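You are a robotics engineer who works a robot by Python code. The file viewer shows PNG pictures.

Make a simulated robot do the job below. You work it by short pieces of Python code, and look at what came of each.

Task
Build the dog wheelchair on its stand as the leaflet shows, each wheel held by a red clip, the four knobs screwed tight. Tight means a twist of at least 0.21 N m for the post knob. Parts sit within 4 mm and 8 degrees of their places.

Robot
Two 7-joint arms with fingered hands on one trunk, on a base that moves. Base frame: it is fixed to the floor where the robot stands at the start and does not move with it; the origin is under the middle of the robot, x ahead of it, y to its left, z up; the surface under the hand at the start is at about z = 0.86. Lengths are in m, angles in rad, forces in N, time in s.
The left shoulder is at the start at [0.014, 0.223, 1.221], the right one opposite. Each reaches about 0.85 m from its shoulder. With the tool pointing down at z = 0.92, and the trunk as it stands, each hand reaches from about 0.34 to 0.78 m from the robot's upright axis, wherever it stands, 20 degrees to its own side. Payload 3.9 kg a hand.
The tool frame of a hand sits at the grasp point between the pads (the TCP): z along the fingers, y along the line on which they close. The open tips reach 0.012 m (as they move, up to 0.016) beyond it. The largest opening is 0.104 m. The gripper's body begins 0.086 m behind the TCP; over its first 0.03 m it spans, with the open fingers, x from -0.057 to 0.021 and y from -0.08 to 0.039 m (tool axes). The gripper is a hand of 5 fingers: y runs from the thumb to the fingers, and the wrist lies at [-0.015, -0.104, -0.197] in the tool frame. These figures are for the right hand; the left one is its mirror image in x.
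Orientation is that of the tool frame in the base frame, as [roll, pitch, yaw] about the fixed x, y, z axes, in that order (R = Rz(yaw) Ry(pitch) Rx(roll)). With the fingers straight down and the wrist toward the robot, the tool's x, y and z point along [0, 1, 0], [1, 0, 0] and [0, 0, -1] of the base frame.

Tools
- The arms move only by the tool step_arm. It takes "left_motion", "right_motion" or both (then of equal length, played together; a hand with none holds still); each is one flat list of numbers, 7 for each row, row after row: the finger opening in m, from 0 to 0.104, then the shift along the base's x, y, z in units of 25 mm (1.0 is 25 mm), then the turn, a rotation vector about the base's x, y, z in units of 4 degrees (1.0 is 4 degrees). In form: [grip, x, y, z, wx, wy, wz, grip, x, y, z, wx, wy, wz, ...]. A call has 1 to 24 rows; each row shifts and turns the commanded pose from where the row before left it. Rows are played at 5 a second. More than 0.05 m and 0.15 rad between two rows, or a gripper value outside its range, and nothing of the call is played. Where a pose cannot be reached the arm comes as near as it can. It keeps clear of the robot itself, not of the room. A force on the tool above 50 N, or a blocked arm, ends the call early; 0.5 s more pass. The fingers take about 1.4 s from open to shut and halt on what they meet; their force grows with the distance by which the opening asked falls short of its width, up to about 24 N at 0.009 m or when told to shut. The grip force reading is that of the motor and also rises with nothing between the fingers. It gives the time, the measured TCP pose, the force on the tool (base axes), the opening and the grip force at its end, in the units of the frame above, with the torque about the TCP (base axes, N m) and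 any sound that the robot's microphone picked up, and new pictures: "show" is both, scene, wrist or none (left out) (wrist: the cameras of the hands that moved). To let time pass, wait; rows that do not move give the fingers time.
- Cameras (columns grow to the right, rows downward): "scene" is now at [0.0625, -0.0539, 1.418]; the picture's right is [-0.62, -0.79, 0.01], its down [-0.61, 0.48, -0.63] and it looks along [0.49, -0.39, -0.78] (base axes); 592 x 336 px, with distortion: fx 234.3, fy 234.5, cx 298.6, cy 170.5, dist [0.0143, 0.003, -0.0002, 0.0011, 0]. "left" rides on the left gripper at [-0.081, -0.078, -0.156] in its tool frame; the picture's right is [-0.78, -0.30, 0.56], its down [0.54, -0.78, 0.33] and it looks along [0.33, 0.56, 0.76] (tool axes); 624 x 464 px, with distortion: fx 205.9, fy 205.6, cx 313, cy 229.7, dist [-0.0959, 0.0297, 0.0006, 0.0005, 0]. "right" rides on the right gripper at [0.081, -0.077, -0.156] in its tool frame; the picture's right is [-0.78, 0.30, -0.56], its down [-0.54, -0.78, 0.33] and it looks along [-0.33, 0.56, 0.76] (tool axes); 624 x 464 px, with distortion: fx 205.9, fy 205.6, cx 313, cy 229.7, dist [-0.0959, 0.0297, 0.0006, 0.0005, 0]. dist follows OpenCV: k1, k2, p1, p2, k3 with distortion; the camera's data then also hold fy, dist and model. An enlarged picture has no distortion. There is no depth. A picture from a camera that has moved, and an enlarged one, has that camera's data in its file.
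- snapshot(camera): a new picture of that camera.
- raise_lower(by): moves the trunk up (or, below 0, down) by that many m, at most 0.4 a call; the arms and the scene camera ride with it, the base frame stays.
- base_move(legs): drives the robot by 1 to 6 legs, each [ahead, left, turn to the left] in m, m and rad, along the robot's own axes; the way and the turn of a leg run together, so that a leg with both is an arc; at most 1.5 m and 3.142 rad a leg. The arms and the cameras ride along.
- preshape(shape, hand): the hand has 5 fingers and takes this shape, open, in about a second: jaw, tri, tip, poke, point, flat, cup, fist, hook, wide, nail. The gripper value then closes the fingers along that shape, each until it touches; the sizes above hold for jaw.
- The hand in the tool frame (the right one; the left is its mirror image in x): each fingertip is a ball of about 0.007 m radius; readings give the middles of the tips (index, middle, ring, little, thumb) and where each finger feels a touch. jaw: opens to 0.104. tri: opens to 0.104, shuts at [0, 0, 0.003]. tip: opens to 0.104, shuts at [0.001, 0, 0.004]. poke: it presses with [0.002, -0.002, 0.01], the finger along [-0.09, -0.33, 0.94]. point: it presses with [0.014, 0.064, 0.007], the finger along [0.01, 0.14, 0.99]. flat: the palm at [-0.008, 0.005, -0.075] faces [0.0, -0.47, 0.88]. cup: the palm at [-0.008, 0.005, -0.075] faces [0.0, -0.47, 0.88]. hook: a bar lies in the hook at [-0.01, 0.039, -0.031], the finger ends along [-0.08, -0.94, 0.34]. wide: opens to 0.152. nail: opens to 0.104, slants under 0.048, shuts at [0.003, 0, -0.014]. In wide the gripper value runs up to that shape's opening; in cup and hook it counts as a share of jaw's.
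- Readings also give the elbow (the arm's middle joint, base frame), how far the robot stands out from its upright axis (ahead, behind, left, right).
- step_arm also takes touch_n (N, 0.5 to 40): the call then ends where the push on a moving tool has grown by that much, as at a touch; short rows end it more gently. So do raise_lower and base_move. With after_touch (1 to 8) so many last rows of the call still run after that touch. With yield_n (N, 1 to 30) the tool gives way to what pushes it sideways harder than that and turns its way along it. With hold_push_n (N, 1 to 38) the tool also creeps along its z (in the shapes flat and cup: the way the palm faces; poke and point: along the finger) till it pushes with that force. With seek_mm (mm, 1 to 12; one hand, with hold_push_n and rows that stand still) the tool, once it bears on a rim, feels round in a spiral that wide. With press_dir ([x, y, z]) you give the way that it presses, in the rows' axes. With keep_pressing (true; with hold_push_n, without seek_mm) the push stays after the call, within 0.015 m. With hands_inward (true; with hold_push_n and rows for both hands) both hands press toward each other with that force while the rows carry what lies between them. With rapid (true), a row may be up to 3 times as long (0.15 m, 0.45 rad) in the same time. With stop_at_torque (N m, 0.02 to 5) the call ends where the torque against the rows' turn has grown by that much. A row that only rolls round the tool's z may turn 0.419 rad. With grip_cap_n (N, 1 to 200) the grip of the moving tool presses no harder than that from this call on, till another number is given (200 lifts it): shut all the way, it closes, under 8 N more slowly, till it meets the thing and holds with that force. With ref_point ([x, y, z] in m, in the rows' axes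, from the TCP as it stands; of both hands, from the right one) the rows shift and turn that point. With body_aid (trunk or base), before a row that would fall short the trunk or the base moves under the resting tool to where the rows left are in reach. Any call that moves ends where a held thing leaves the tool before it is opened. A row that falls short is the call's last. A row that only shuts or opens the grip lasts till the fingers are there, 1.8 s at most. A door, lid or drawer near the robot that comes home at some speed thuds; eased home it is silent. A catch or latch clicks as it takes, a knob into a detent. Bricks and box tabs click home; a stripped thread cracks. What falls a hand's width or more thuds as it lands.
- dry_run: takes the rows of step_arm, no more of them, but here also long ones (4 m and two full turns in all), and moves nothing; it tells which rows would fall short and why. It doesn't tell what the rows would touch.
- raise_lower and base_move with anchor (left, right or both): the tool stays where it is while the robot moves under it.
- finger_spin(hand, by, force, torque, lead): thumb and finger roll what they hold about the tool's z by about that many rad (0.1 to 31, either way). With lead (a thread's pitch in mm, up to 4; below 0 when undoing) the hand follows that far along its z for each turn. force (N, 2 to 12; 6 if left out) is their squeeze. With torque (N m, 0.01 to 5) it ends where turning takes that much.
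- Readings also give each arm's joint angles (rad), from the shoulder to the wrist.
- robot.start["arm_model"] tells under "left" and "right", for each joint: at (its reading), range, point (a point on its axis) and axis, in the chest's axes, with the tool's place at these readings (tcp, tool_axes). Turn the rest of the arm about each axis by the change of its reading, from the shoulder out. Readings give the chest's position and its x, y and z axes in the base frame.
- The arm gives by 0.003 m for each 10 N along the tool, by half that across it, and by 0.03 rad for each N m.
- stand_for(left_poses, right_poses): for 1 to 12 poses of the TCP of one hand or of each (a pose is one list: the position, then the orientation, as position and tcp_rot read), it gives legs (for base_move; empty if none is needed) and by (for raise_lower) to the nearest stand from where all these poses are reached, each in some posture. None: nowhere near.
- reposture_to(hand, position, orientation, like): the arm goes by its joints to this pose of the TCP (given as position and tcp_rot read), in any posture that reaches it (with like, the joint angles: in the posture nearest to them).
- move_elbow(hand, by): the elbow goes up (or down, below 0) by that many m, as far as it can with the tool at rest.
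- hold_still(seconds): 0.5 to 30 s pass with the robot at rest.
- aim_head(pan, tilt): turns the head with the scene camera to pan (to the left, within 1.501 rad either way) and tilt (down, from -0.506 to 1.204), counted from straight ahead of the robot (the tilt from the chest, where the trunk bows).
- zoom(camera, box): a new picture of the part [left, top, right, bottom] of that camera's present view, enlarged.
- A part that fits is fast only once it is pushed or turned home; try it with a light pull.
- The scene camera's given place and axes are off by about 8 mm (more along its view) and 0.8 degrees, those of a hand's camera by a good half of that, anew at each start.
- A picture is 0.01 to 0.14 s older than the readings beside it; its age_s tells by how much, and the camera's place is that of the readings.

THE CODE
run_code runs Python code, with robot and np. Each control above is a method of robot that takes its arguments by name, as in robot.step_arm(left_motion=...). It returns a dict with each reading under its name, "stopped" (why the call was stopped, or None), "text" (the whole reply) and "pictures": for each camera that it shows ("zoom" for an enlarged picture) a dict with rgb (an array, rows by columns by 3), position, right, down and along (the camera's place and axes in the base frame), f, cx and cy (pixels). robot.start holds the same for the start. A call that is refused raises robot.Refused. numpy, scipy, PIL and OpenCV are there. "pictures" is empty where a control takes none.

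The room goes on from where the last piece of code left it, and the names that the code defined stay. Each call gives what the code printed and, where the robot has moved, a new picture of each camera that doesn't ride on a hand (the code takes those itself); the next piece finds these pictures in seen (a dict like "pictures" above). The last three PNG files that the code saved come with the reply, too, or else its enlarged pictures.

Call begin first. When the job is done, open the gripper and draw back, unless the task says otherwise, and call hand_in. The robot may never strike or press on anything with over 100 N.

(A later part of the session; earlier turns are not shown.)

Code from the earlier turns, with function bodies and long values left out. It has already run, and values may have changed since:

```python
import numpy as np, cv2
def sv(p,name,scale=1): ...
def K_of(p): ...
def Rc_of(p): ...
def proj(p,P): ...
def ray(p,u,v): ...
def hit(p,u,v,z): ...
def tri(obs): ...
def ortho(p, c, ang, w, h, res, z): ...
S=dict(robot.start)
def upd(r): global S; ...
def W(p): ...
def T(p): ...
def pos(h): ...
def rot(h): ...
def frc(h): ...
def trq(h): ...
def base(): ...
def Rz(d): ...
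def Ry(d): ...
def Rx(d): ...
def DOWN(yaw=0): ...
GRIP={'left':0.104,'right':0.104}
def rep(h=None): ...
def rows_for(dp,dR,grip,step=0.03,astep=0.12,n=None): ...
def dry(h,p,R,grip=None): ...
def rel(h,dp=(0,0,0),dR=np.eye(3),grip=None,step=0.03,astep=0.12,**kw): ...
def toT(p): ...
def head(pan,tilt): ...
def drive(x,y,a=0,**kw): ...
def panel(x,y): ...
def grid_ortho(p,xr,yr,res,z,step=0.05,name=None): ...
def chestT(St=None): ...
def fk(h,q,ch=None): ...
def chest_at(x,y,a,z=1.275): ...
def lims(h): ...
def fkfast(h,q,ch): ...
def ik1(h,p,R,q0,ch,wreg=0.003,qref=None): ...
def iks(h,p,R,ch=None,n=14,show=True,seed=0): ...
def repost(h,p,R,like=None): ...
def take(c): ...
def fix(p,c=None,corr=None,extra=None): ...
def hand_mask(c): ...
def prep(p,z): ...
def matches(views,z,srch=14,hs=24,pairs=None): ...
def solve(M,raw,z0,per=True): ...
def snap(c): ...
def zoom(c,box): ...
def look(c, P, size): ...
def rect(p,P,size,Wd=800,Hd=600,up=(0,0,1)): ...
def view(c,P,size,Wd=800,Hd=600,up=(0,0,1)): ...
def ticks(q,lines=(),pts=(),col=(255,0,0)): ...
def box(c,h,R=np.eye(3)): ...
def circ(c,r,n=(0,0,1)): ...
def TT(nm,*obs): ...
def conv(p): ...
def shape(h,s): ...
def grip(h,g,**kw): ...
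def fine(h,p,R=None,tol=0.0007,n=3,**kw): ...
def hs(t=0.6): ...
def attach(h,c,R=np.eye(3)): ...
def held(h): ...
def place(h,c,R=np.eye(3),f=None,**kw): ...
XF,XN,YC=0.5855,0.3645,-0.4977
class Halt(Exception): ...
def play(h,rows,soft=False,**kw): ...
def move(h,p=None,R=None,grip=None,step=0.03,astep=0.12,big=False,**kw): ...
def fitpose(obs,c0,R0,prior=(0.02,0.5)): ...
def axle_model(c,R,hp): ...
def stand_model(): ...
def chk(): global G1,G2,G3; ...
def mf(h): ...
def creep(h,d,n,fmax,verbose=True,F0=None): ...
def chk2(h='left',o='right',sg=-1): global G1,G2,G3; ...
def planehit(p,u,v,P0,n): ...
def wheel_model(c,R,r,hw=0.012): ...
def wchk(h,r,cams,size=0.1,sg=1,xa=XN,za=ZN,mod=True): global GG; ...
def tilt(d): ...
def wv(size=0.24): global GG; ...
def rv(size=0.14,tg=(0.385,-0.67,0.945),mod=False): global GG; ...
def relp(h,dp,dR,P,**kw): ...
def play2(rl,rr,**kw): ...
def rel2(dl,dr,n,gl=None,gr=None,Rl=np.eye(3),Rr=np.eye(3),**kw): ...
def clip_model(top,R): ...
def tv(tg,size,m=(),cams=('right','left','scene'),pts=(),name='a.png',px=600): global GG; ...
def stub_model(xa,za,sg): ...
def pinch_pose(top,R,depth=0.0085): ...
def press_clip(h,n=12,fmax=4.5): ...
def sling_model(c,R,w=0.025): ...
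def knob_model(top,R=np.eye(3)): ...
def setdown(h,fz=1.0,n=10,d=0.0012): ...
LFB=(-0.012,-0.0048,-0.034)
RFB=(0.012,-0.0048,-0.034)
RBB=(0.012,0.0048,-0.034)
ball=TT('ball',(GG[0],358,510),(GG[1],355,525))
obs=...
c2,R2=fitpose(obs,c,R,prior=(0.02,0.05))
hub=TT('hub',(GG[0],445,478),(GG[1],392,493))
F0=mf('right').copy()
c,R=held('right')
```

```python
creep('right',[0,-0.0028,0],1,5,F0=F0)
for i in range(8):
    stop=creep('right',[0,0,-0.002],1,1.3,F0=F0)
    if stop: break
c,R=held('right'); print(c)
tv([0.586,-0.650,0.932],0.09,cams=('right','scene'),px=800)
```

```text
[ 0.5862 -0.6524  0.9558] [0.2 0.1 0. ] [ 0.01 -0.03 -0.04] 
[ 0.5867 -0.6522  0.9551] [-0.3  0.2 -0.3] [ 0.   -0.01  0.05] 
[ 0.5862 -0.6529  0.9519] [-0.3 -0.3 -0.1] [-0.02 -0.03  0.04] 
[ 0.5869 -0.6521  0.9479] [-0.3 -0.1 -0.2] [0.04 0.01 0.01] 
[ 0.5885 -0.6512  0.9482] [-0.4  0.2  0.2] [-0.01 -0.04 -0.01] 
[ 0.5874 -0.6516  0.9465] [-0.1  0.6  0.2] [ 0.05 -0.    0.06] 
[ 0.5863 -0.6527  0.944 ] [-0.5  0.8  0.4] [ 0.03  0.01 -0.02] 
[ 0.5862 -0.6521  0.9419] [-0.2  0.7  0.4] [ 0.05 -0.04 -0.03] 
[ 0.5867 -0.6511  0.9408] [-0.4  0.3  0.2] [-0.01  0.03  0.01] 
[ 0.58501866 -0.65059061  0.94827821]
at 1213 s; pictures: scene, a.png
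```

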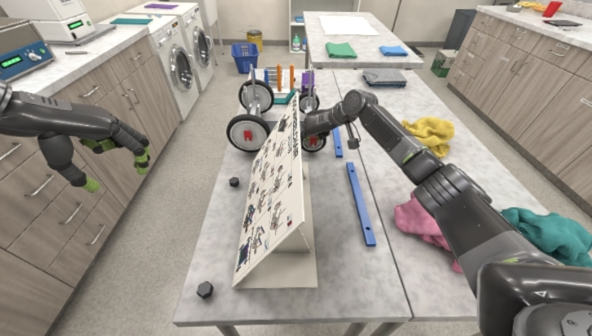

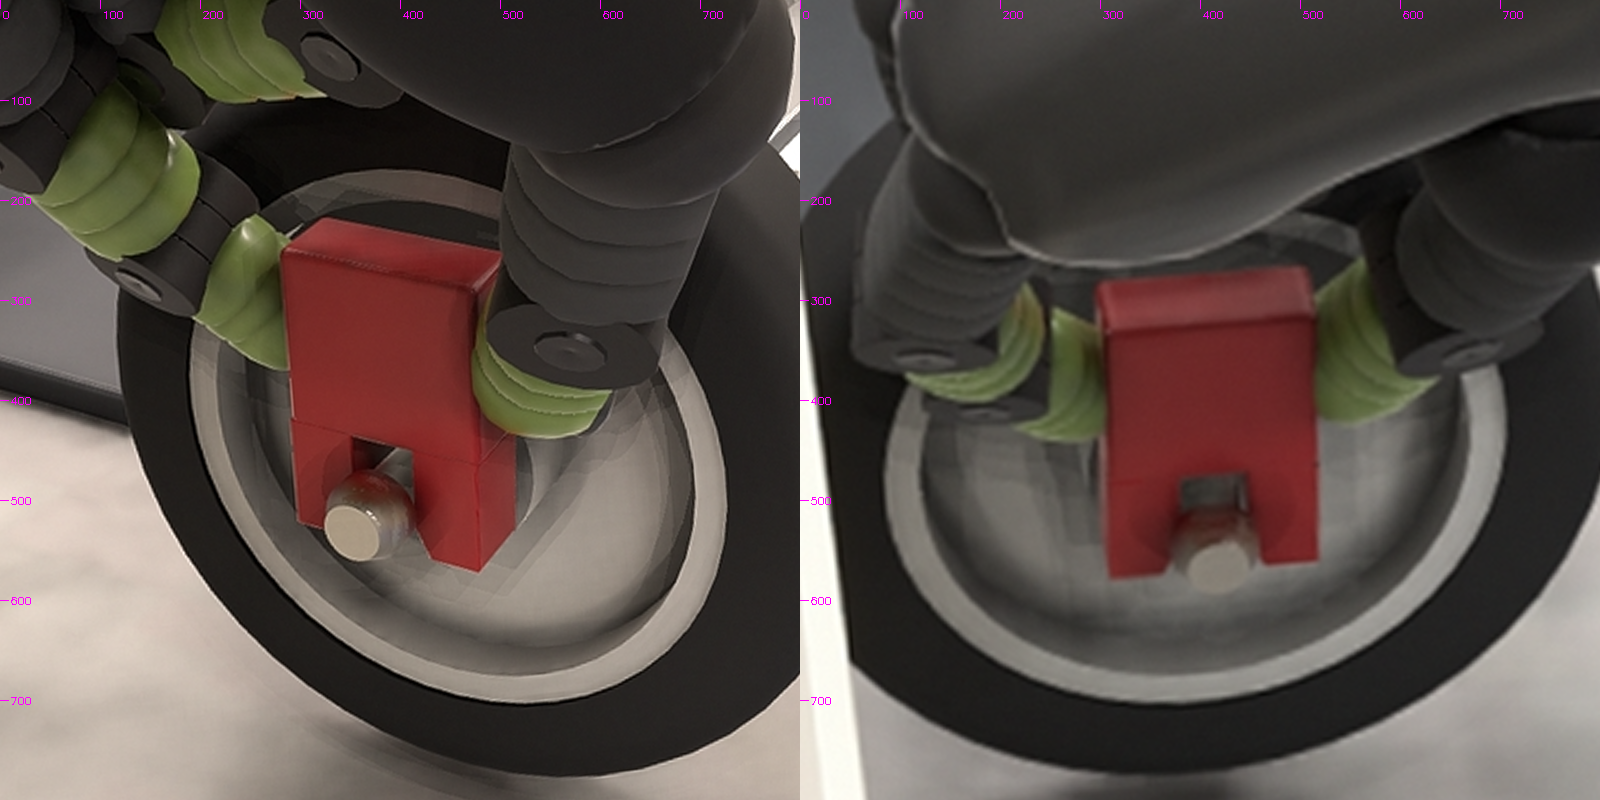

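```python
rel('right',[-0.0004,0.0004,0])
for i in range(12):
    r=play('right',rows_for(np.array([0,0,-0.0013]),np.eye(3),GRIP['right'],n=1)+[[GRIP['right'],0,0,0,0,0,0]]*3)
    print(held('right')[0].round(4),mf('right').round(1),r.get('heard',''))
    if r.get('heard') or mf('right')[2]>4.5: break
tv([0.586,-0.640,0.932],0.16,cams=('right','scene'),px=800)
```

```text
[ 0.5854 -0.6522  0.9464] [-0.5  0.6  0.3] 
[ 0.5853 -0.6506  0.945 ] [0.4 0.6 0.1] 
[ 0.5853 -0.65    0.9434] [-0.   1.4  1.9] 
[ 0.5843 -0.6517  0.9448] [0.1 1.6 2.3] 
[ 0.5845 -0.6515  0.9418] [0.1 1.  2.6] 
[ 0.5846 -0.6507  0.9403] [-0.1  0.9  2.7] snap
at 1219 s; pictures: scene, a.png
```

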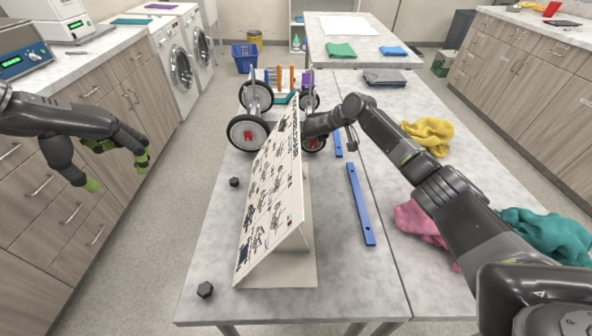

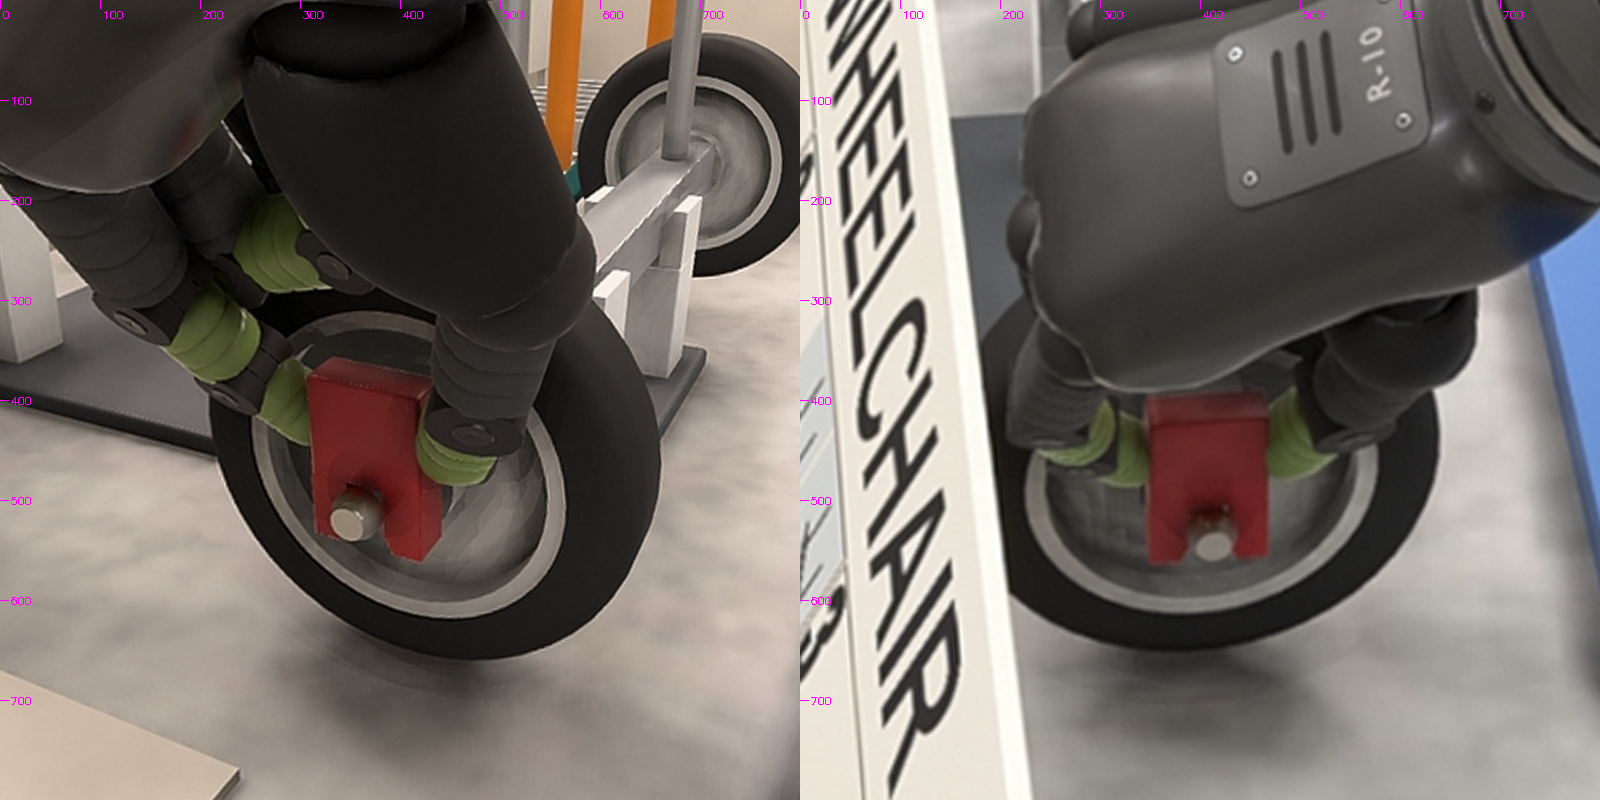

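```python
for i in range(6):
    creep('right',[0,0,0.001],1,9)
    if mf('right')[2]<-1.0: break
rel('right',[0,0,-0.001]); hs(0.6); print(mf('right'))
grip('right',0.024); grip('right',0.042); hs(0.5); print(mf('right'))
rel('right',[0,-0.012,0.006],step=0.007)
rel('right',[0.01,-0.03,0.03],step=0.015)
move('right',[0.67,-0.72,1.0],Rx(30)@DOWN(180)); hs(0.5)
tv([0.586,-0.62,0.932],0.2,axle_model([XF,YC,0.9175],np.eye(3),0.174),cams=('right','scene'),px=800)
rep('right')
```

```text
[ 0.5866 -0.6512  0.9333] [-0.1  0.9  2.9] [0.   0.02 0.02] 
[ 0.5859 -0.6521  0.9345] [-0.2  2.3  1.8] [-0.02 -0.01  0.07] 
[ 0.5858 -0.6513  0.9368] [-0.4  2.3  2. ] [0.03 0.   0.05] 
[ 0.5862 -0.6513  0.9372] [-0.3  1.4  2.4] [-0.    0.01  0.01] 
[ 0.587  -0.6513  0.9368] [-0.3  0.9  0.5] [-0.01  0.04  0.01] 
[ 0.5856 -0.6501  0.9364] [ 0.1  2.1 -0.3] [ 0.    0.02 -0.01] 
[-0.12814192  2.65322062  0.22      ]
[ 0.33325985 -0.80388922 -0.52      ]
right p [ 0.6685 -0.7201  0.9993] y [-1.    -0.005 -0.002] z [-0.     0.499 -0.866] F [-0.1 -1.  -0.5] M [0.02 0.03 0.02] gap 0.0417 gf 0.0 el [ 0.91 -1.06  1.1 ]
{'left_mean force': [-0.04, -0.06, 0.46], 'right_mean force': [0.06, -0.2, -0.19]}
at 1232 s; pictures: scene, a.png
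```

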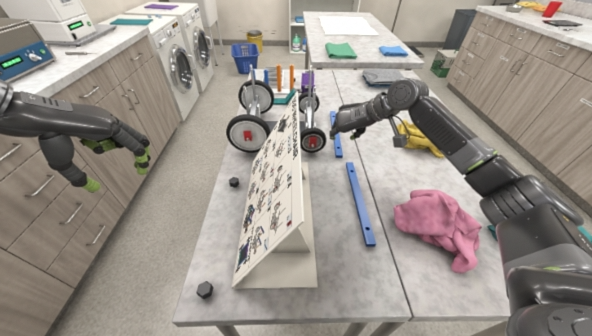

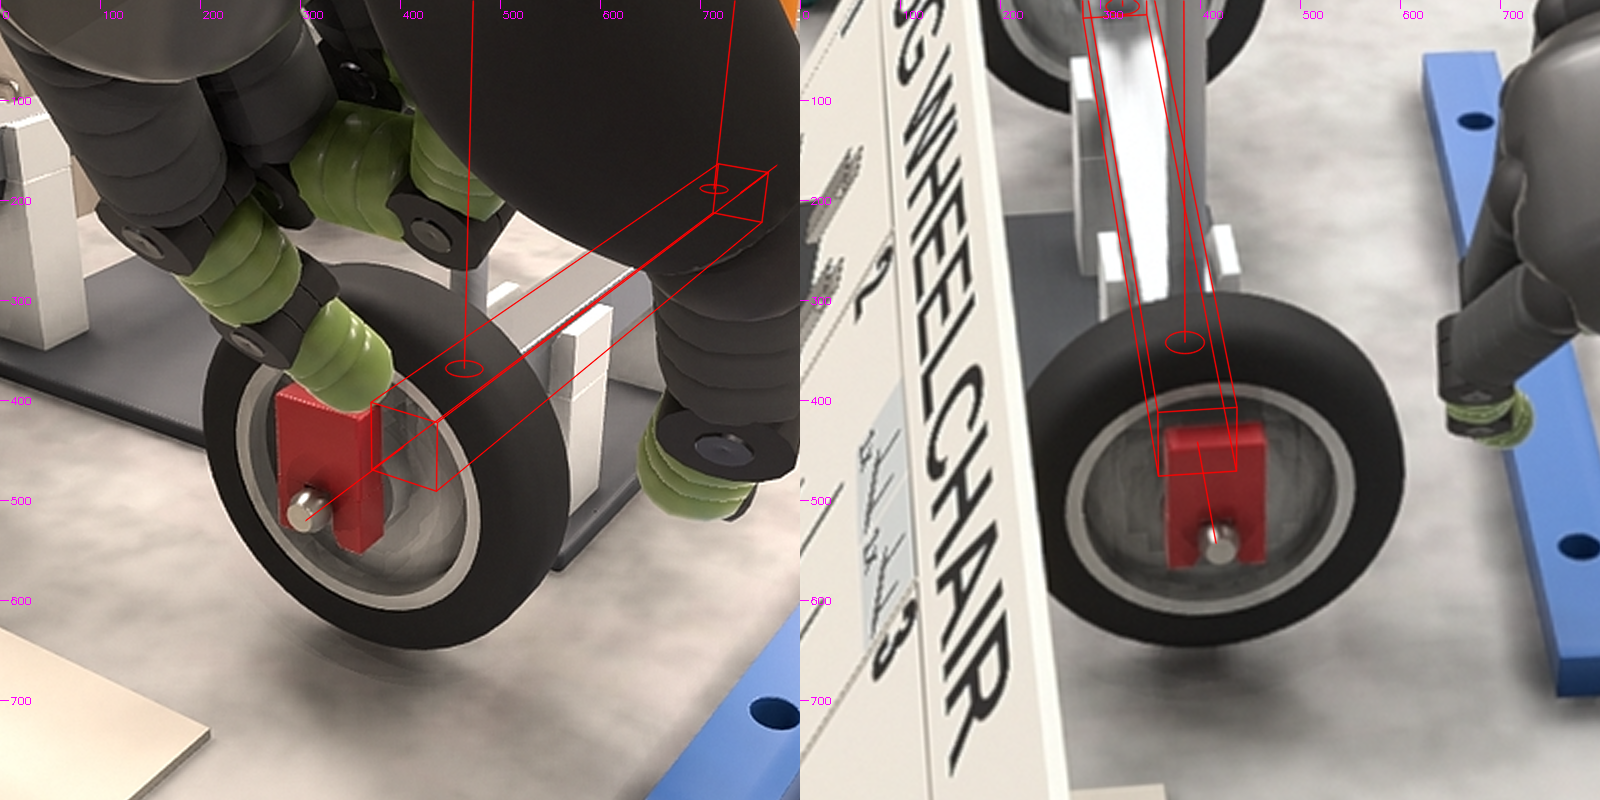

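```python
shape('right','jaw')
move('right',[0.73,-0.84,1.0],DOWN(180),grip=0.05); hs(0.5)
def rail_model(c,R,L=0.152,w=0.012,t=0.006):
    c=np.array(c,float); M=box(c,[L,w,t],R)
    for s in(-1,1): M+=circ(c+R@[s*0.11,0,t],0.006,R[:,2])
    return M
cR2=np.array([0.7165,-0.8485,0.865]); RR2=Rz(90.3)
m=rail_model(cR2,RR2)
GA=[view(k,cR2+RR2@[0.125,0,0],0.09,600,600) for k in('right','scene')]
GB=[view(k,cR2+RR2@[-0.125,0,0],0.09,600,600) for k in('right','scene')]
sv(np.vstack([np.hstack([ticks(g,m) for g in GA]),np.hstack([ticks(g,m) for g in GB])]),'a.png'); rep('right'); print(S['right_fingertips'],S['right_joint angles'])
```

```text
right p [ 0.7303 -0.8394  1.0006] y [-1.     0.002  0.004] z [-0.004  0.001 -1.   ] F [ 0.7 -0.2  0.5] M [-0.04  0.02 -0.02] gap 0.0496 gf 0.0 el [ 0.96 -1.09  1.12]
{'left_mean force': [-0.12, 0.08, -0.21], 'right_mean force': [-0.17, 0.32, -0.21]}
[[0.0065, 0.0322, 0.0035], [-0.0111, 0.0328, 0.0036], [-0.0274, 0.0336, 0.0004], [-0.0429, 0.0348, -0.0122], [-0.0007, -0.0332, 0.003]] [0.874, 1.134, -0.597, 1.494, 1.819, -1.51, -1.023]
at 1235 s; pictures: scene, a.png
```

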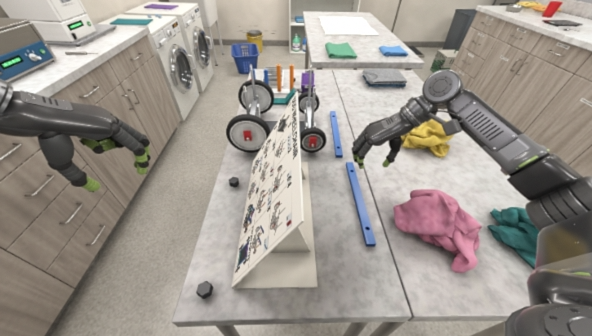

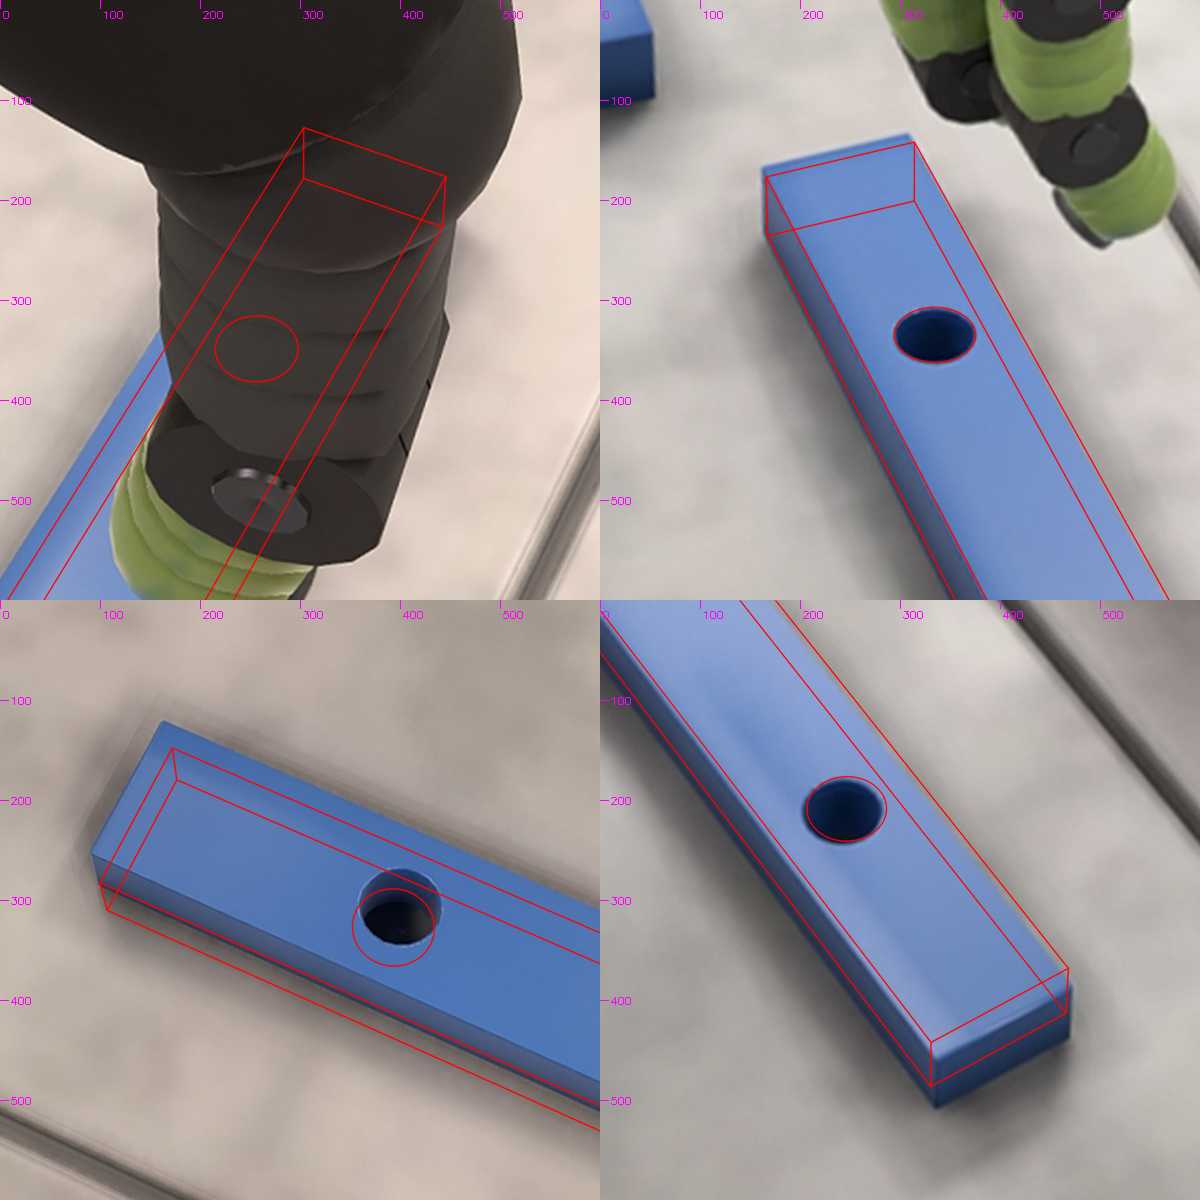

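```python
rail_model.__defaults__=(0.155,0.012,0.006)
cR2=np.array([0.7155,-0.8485,0.865])
move('right',[0.7155,-0.8515,0.90],DOWN(180.3),grip=0.044)
fine('right',[0.7155,-0.8515,0.876],DOWN(180.3),step=0.012)
setdown('right',fz=0.8,n=6)
rel('right',[0,0,0.0015])
grip('right',0.016); hs(0.6); rep('right')
attach('right',cR2,RR2)
rel('right',[0,0,0.03],step=0.008); hs(0.8); rep('right')
c,R=held('right'); m=rail_model(c,R)
tv(c,0.36,m,cams=('right','scene'),px=800)
```

```text
[ 0.7138 -0.8526  0.876 ] [-0.2  0.4 -0.1] [ 0.01 -0.02  0.  ] 
[ 0.7137 -0.8511  0.874 ] [-0.2  0.  -0.3] [-0.01  0.01  0.01] 
[ 0.7139 -0.8518  0.8727] [-0.1  0.3  0.2] [-0.    0.01 -0.01] 
[ 0.7152 -0.8527  0.873 ] [-0.3  0.4  1.1] [-0.06  0.05 -0.02] 
held at [ 0.7135 -0.8484  0.8792]
right p [ 0.7128 -0.8527  0.8739] y [-1.     0.002 -0.004] z [ 0.004  0.005 -1.   ] F [ 0.5 -0.   0.4] M [-0.03 -0.02 -0.02] gap 0.0195 gf 10.1 el [ 0.95 -1.11  1.08]
{'left_mean force': [0.18, 0.14, -0.14], 'right_mean force': [-0.25, 0.32, 0.15], 'right_touch': [[0.0065, 0.0109, 0.0043], [-0.0099, 0.0105, 0.0039], [-0.0276, 0.009, 0.001], None, [0.001, -0.0135, 0.0026]]}
right p [ 0.7135 -0.8532  0.9044] y [-1.     0.002 -0.003] z [ 0.003  0.006 -1.   ] F [ 0.3  1.  -1.3] M [ 0.01 -0.03  0.02] gap 0.0194 gf 8.9 el [ 0.96 -1.11  1.09]
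{'left_mean force': [0.1, -0.16, -0.03], 'right_mean force': [0.0, 0.03, -1.06], 'right_touch': [[0.0062, 0.0111, 0.0036], [-0.0112, 0.0118, 0.0039], [-0.0266, 0.009, -0.0006], None, [0.0001, -0.0126, 0.0027]]}
at 1248 s; pictures: scene, a.png
```

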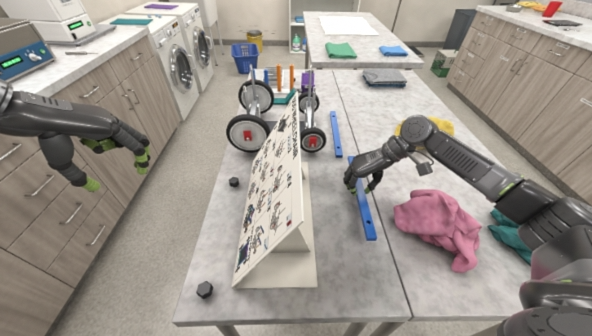

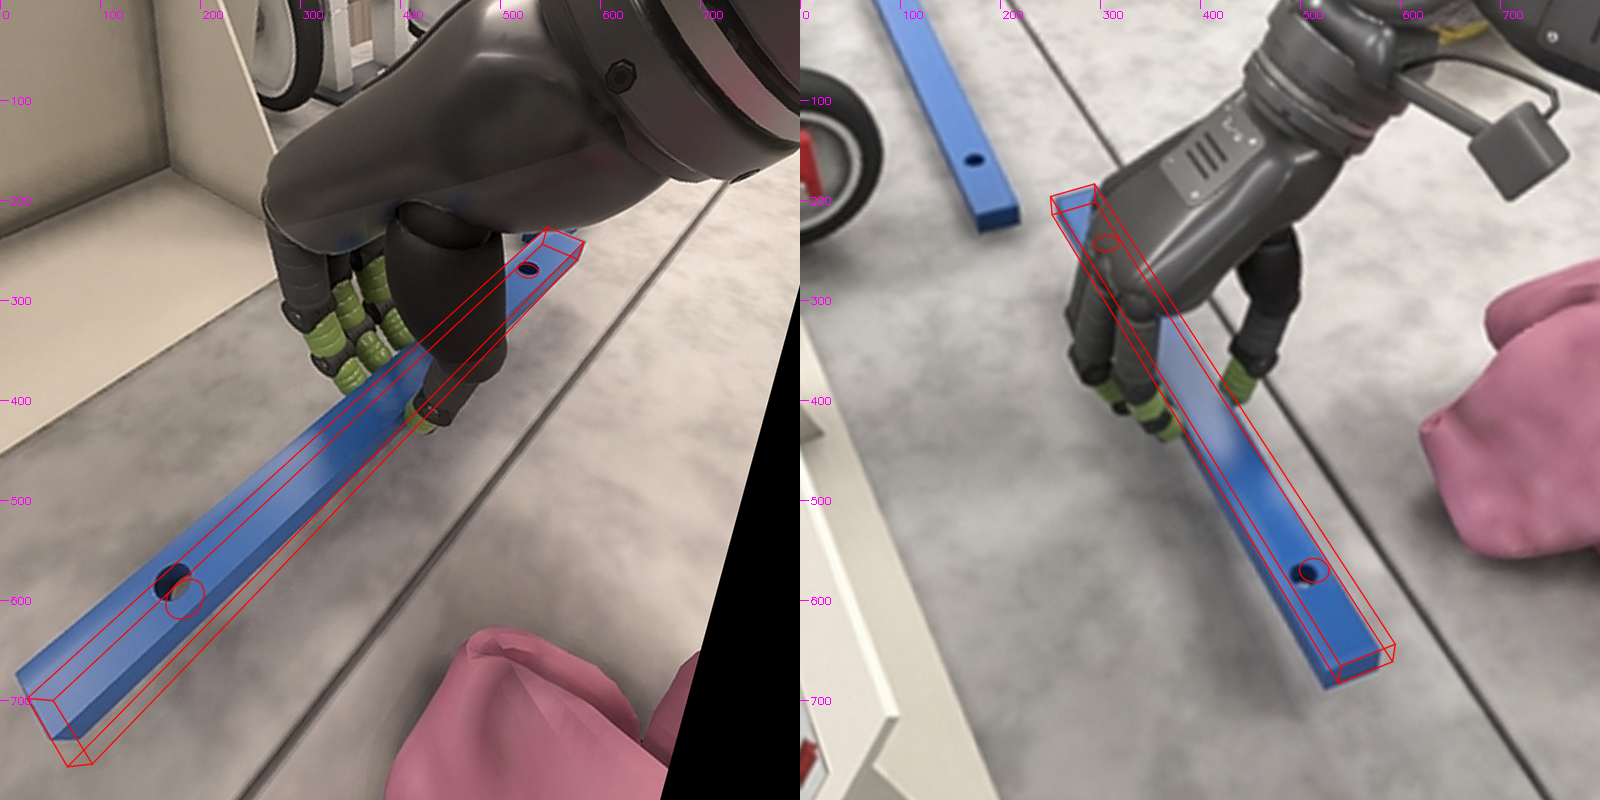

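```python
grip('right',0.0125); hs(0.6); rep('right')
move('right',[0.72,-0.88,0.97],DOWN(180),step=0.02)
drive(0.52,-1.62,108); rep('right')
r=upd(robot.raise_lower(by=0.068))
move('right',[0.60,-1.13,1.10],DOWN(186),step=0.02,astep=0.05); print(S['right_joint angles'])
rel('right',[0,0,0.10],step=0.02)
move('right',[0.50,-1.18,1.21],DOWN(192),step=0.02,astep=0.05); print(S['right_joint angles'])
move('left',[0.18,-1.31,1.22],DOWN(40)); hs(0.5)
rep(); c,R=held('right'); tv(c,0.36,rail_model(c,R),cams=('right','scene'),px=700)
```

```text
right p [ 0.7134 -0.8532  0.9044] y [-1.     0.002 -0.003] z [ 0.003  0.006 -1.   ] F [ 0.7  0.3 -1.6] M [-0.    0.01 -0.04] gap 0.0166 gf 13.0 el [ 0.96 -1.11  1.09]
{'left_mean force': [0.22, 0.43, 0.23], 'right_mean force': [-0.46, 0.08, -1.14], 'right_touch': [[0.0064, 0.0115, 0.0038], [-0.0115, 0.0105, 0.0032], [-0.0271, 0.0102, 0.0008], None, [-0.0002, -0.0133, 0.0036]]}
base [ 0.517 -1.616  1.889] None
right p [ 0.7285 -1.1099  0.9694] y [-1.    -0.011  0.006] z [-0.006 -0.004 -1.   ] F [-1.1  0.2 -0.2] M [-0.01  0.02  0.  ] gap 0.0175 gf 14.7 el [ 0.99 -1.35  1.12]
{'right_touch': [[0.0056, 0.012, 0.0044], [-0.0118, 0.0105, 0.0049], [-0.0268, 0.01, 0.0008], None, [-0.0001, -0.0135, 0.003]]}
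[0.885, 0.852, -0.511, 1.775, 1.623, -1.614, -0.651]
[1.246, 0.592, -0.654, 1.765, 1.681, -1.73, -0.358]
left p [ 0.1805 -1.3115  1.2215] y [ 0.763  0.646 -0.002] z [-0.005  0.004 -1.   ] F [ 0.4 -0.2 -0.2] M [ 0.    0.   -0.01] gap 0.0489 gf 0.2 el [ 0.   -1.56  1.21]
right p [ 0.498  -1.1825  1.2104] y [-0.977 -0.211  0.003] z [-0.002 -0.003 -1.   ] F [ 1.   0.3 -1.6] M [ 0.02  0.03 -0.02] gap 0.0186 gf 16.0 el [ 0.81 -1.23  1.2 ]
{'left_mean force': [0.11, 0.23, 0.06], 'right_mean force': [-0.25, 0.39, -1.3], 'right_touch': [[0.0049, 0.01, 0.004], [-0.0117, 0.01, 0.0034], [-0.0272, 0.0092, 0.0014], None, [-0.0015, -0.013, 0.0028]]}
at 1262 s; pictures: scene, a.png
```

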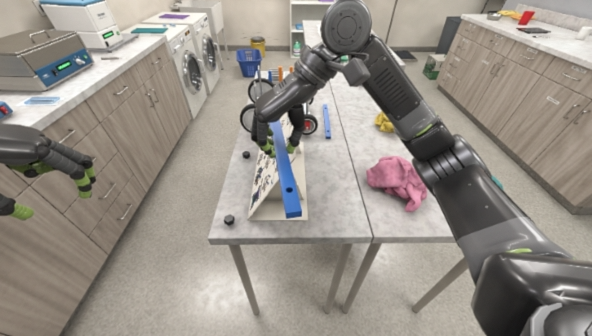

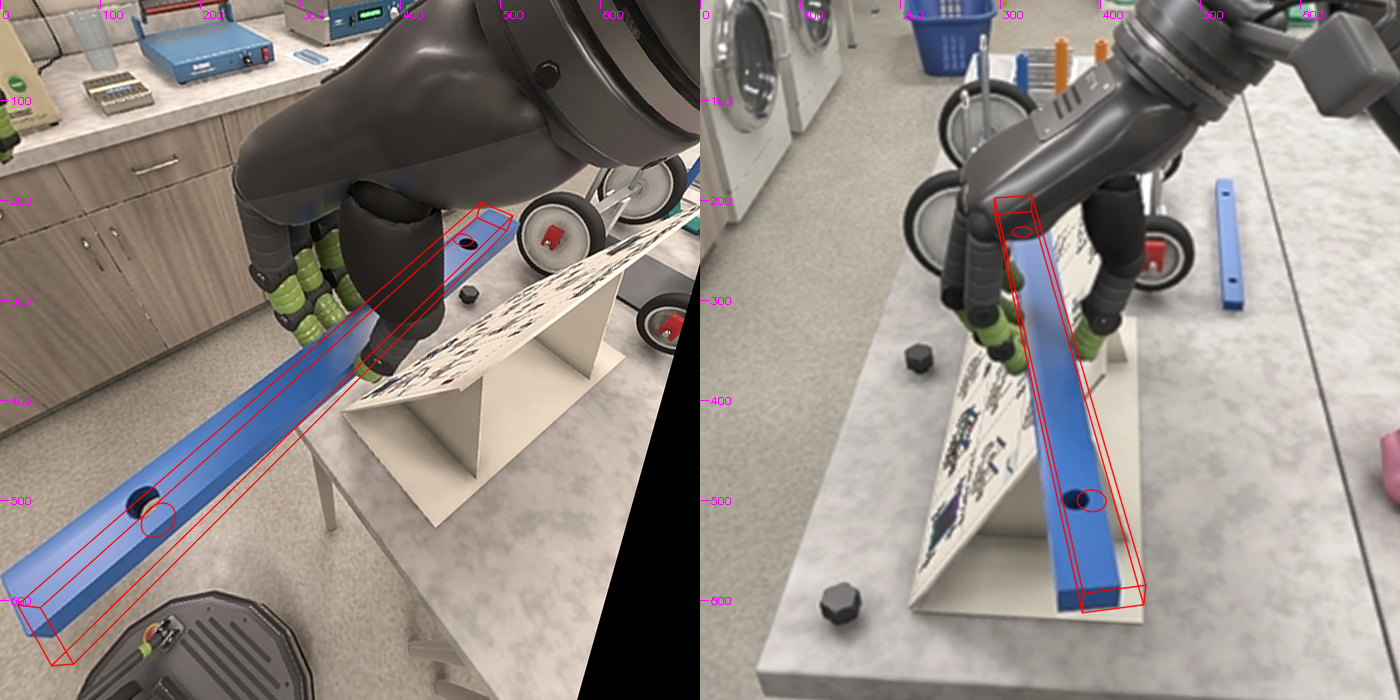

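```python
drive(0.55,-1.62,108); drive(0.55,-1.62,0); rep('right')
drive(-0.1,-1.62,0); rep('right')
drive(-0.12,-0.85,0); hs(0.5); rep()
p=head(-0.1,0.9); sv(p,'a.png',2)
```

```text
base [ 0.549 -1.622  1.887] None
base [ 0.553 -1.618 -0.002] None
right p [ 0.9699 -1.7362  1.209 ] y [0.106 0.994 0.002] z [-0.003  0.002 -1.   ] F [ 0.  -0.3 -1.8] M [ 0.04 -0.01 -0.01] gap 0.0174 gf 13.6 el [ 0.83 -2.02  1.2 ]
{'right_touch': [[0.0064, 0.0102, 0.0034], [-0.0109, 0.0099, 0.0026], [-0.0269, 0.009, -0.0001], None, [0.0002, -0.0132, 0.0032]]}
base [-0.088 -1.625 -0.003] None
right p [ 0.331  -1.7381  1.2097] y [0.106 0.994 0.002] z [-0.001  0.002 -1.   ] F [-0.2 -0.4 -1.3] M [-0.01  0.02  0.  ] gap 0.0174 gf 13.8 el [ 0.19 -2.02  1.2 ]
{'right_touch': [[0.0066, 0.0113, 0.0039], [-0.0114, 0.0106, 0.0041], [-0.0266, 0.0087, 0.0009], None, [-0.0012, -0.0122, 0.0033]]}
base [-0.12  -0.851 -0.005] None
left p [ 0.2801 -0.6277  1.2211] y [ 0.373 -0.928  0.003] z [ 0.    -0.003 -1.   ] F [-0.7  0.1 -0.1] M [-0.02 -0.02 -0.03] gap 0.0489 gf 0.0 el [ 0.09 -0.38  1.21]
right p [ 0.3013 -0.9689  1.2087] y [0.108 0.994 0.001] z [-0.003  0.001 -1.   ] F [ 0.1 -0.5 -1.7] M [ 0.    0.   -0.04] gap 0.0182 gf 14.6 el [ 0.16 -1.25  1.2 ]
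{'left_mean force': [0.19, 0.1, 0.21], 'right_mean force': [0.07, -0.24, -1.35], 'right_touch': [[0.0066, 0.0112, 0.0038], [-0.0107, 0.0098, 0.0032], [-0.0268, 0.0088, 0.0009], None, [0.0002, -0.0147, 0.0026]]}
at 1279 s; pictures: scene, a.png
```

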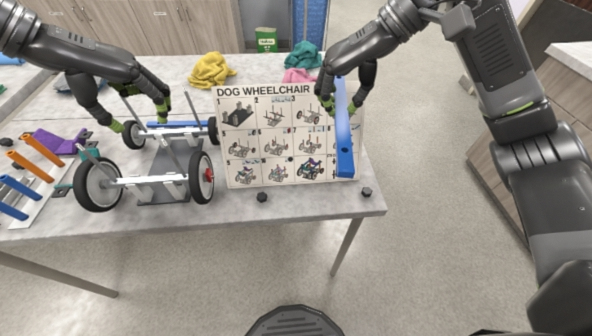

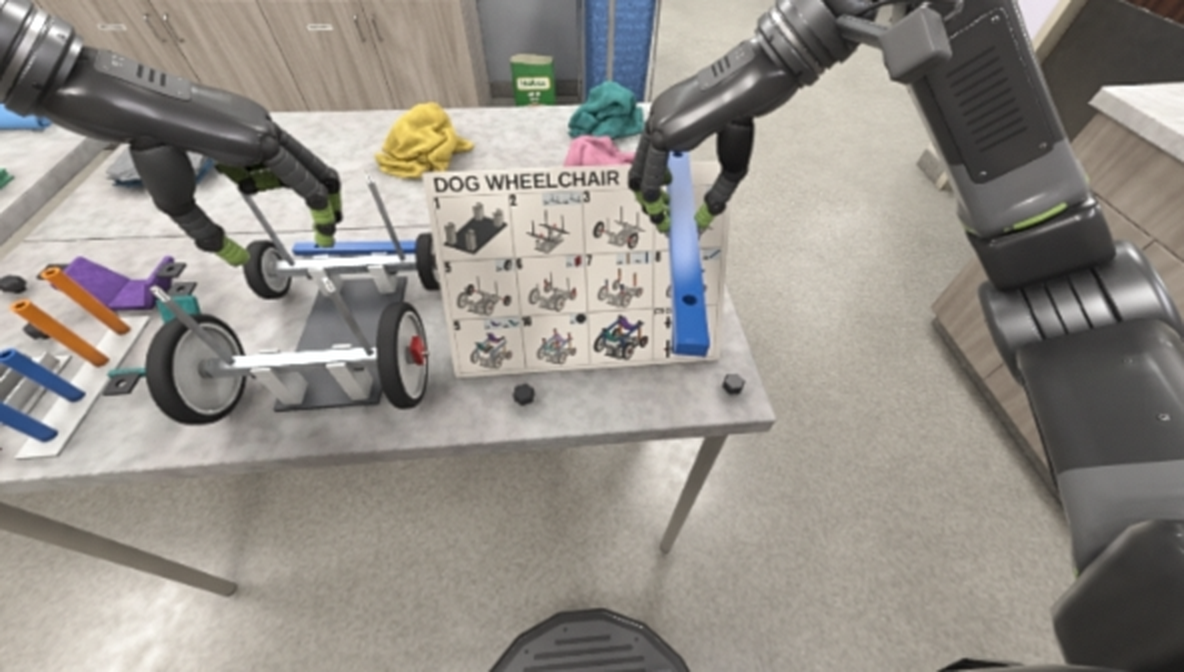

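```python
move('right',[0.30,-0.95,1.17],DOWN(45),astep=0.05,step=0.02)
move('right',[0.30,-0.93,1.05],DOWN(3),astep=0.05,step=0.02)
move('right',[0.30,-0.925,0.93],DOWN(3),step=0.02); hs(0.6)
rep('right'); print(S['right_joint angles'])
c,R=held('right'); m=rail_model(c,R)
GA=[view(k,c+R@[0.125,0,0],0.09,500,500) for k in('right','scene','left')]
GB=[view(k,c+R@[-0.125,0,0],0.09,500,500) for k in('right','scene','left')]
sv(np.vstack([np.hstack([ticks(g,m) for g in GA]),np.hstack([ticks(g,m) for g in GB])]),'a.png'); print(c,R.round(3))
```

```text
right p [ 0.2998 -0.923   0.9298] y [ 0.998  0.057 -0.006] z [-0.006 -0.001 -1.   ] F [-0.8  0.  -1.1] M [ 0.02 -0.02 -0.01] gap 0.0172 gf 12.7 el [ 0.1  -1.23  1.08]
{'left_mean force': [-0.06, 0.37, -0.14], 'right_mean force': [0.01, 0.02, -1.43], 'right_touch': [[0.0067, 0.0108, 0.0042], [-0.0115, 0.01, 0.0031], [-0.0274, 0.0095, 0.0014], None, [-0.0001, -0.0133, 0.0033]]}
[0.778, 0.539, -1.187, 2.046, 0.337, -1.552, 1.18]
[ 0.29730157 -0.92732212  0.92088846] [[ 0.065  0.998  0.002]
 [-0.998  0.065 -0.004]
 [-0.004 -0.002  1.   ]]
at 1289 s; pictures: scene, a.png
```

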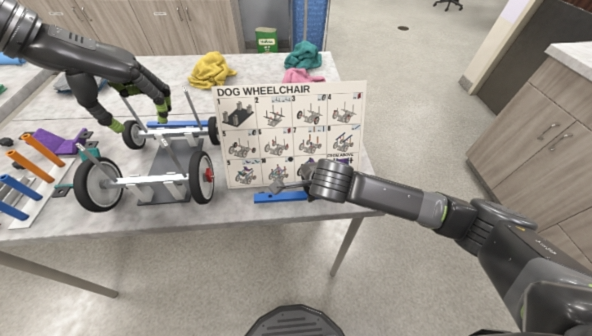

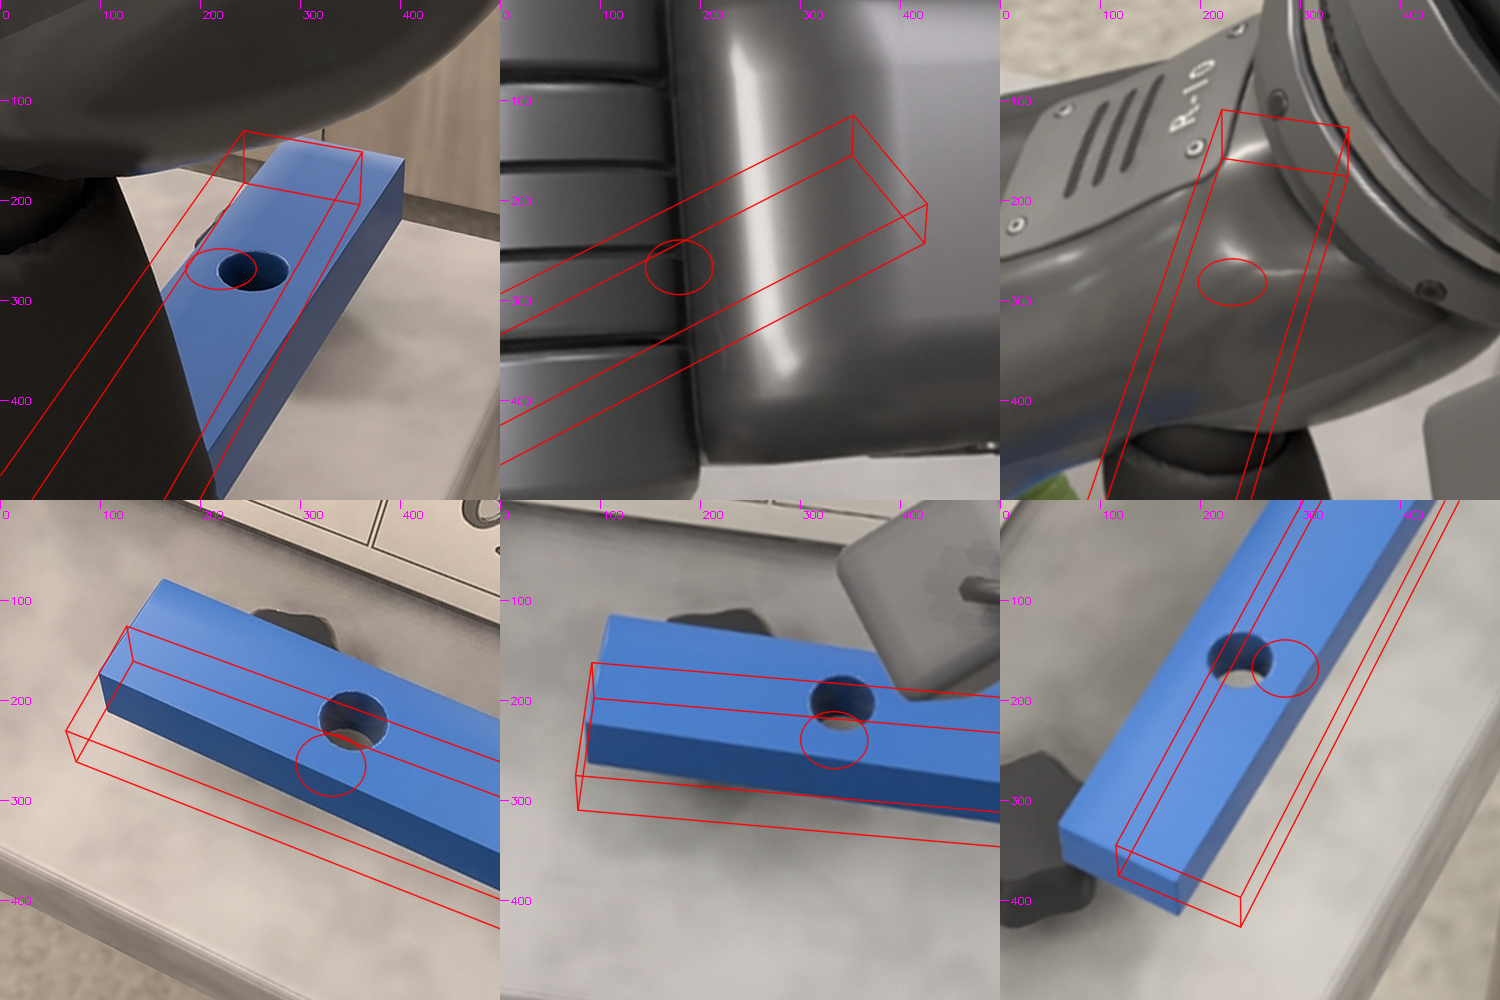

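```python
move('right',[0.3035,-0.922,0.885],DOWN(3),step=0.012)
rel('right',[0,0,-0.005])
setdown('right',fz=1.2,n=10,d=0.0015)
grip('right',0.044); hs(0.5)
rel('right',[0,0,0.05],step=0.015)
move('right',[0.27,-0.97,1.10],DOWN(50))
move('right',[0.28,-0.97,1.21],DOWN(80)); hs(0.5)
rep(); print(S['right_joint angles'])
p=head(-0.1,0.9); grid_ortho(view('scene',[0.33,-0.93,0.87],0.55,1100,700),(0.24,0.42),(-1.18,-0.70),0.0004,0.871,0.05,'a.png')
```

```text
[ 0.3033 -0.9225  0.8789] [-0.   0.  -1.7] [-0.01  0.02 -0.01] 
[ 0.3041 -0.9222  0.8786] [-0.  -0.4 -1.6] [-0.01 -0.03  0.03] 
[ 0.3034 -0.9221  0.8762] [-0.  -0.2 -1. ] [-0.01  0.01  0.03] 
[ 0.3032 -0.9221  0.8737] [ 0.2 -0.1 -1. ] [-0.    0.01  0.  ] 
[ 0.3031 -0.9222  0.8733] [-0.1 -0.2  1.7] [-0.04 -0.03 -0.02] 
held at [ 0.3007 -0.9265  0.8643]
left p [ 0.2785 -0.627   1.2208] y [ 0.373 -0.928  0.003] z [ 0.    -0.003 -1.   ] F [0.3 0.1 0.2] M [ 0.04  0.05 -0.01] gap 0.0489 gf 0.1 el [ 0.09 -0.37  1.21]
right p [ 0.2781 -0.9699  1.2108] y [0.172 0.985 0.003] z [ 0.     0.003 -1.   ] F [-1.   0.7  0.3] M [ 0.   -0.03  0.01] gap 0.0427 gf 0.0 el [ 0.14 -1.29  1.24]
{'left_mean force': [-0.66, -0.32, -0.12], 'right_mean force': [0.1, -0.3, 0.03]}
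[1.339, 0.738, -0.819, 1.888, 1.773, -1.562, -0.257]
at 1305 s; pictures: scene, a.png
```

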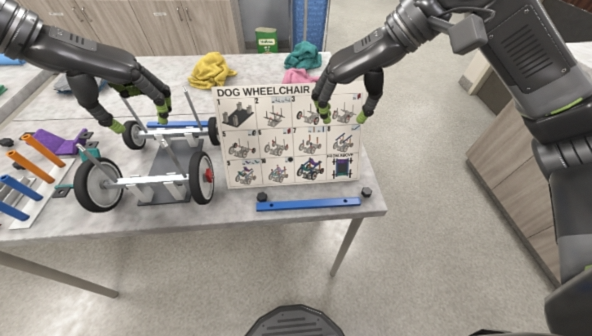

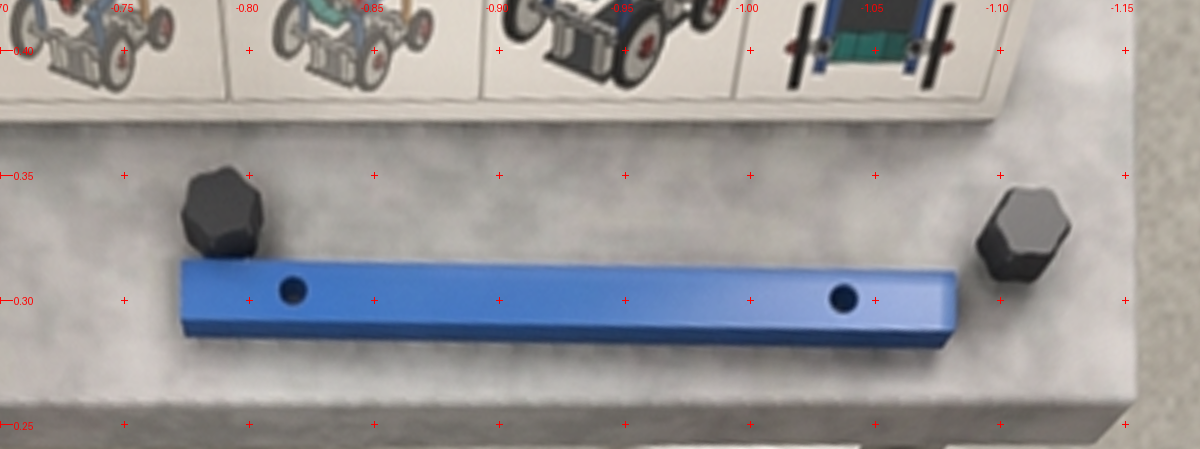

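```python
move('right',[0.25,-1.06,1.15],DOWN(70)); 
p=head(-0.1,0.7)
def lf(u,v): return np.array([0.375+0.165*v,-0.682-0.418*u,0.864+0.256*v])
V=[view('scene',lf(u,v),0.115,600,600) for u,v in[(0.62,0.45),(0.87,0.45),(0.13,0.16),(0.38,0.16),(0.62,0.16),(0.87,0.16)]]
sv(np.vstack([np.hstack([v['rgb'] for v in V[:3]]),np.hstack([v['rgb'] for v in V[3:]])]),'a.png')
```

```text
at 1307 s; pictures: scene, a.png
```

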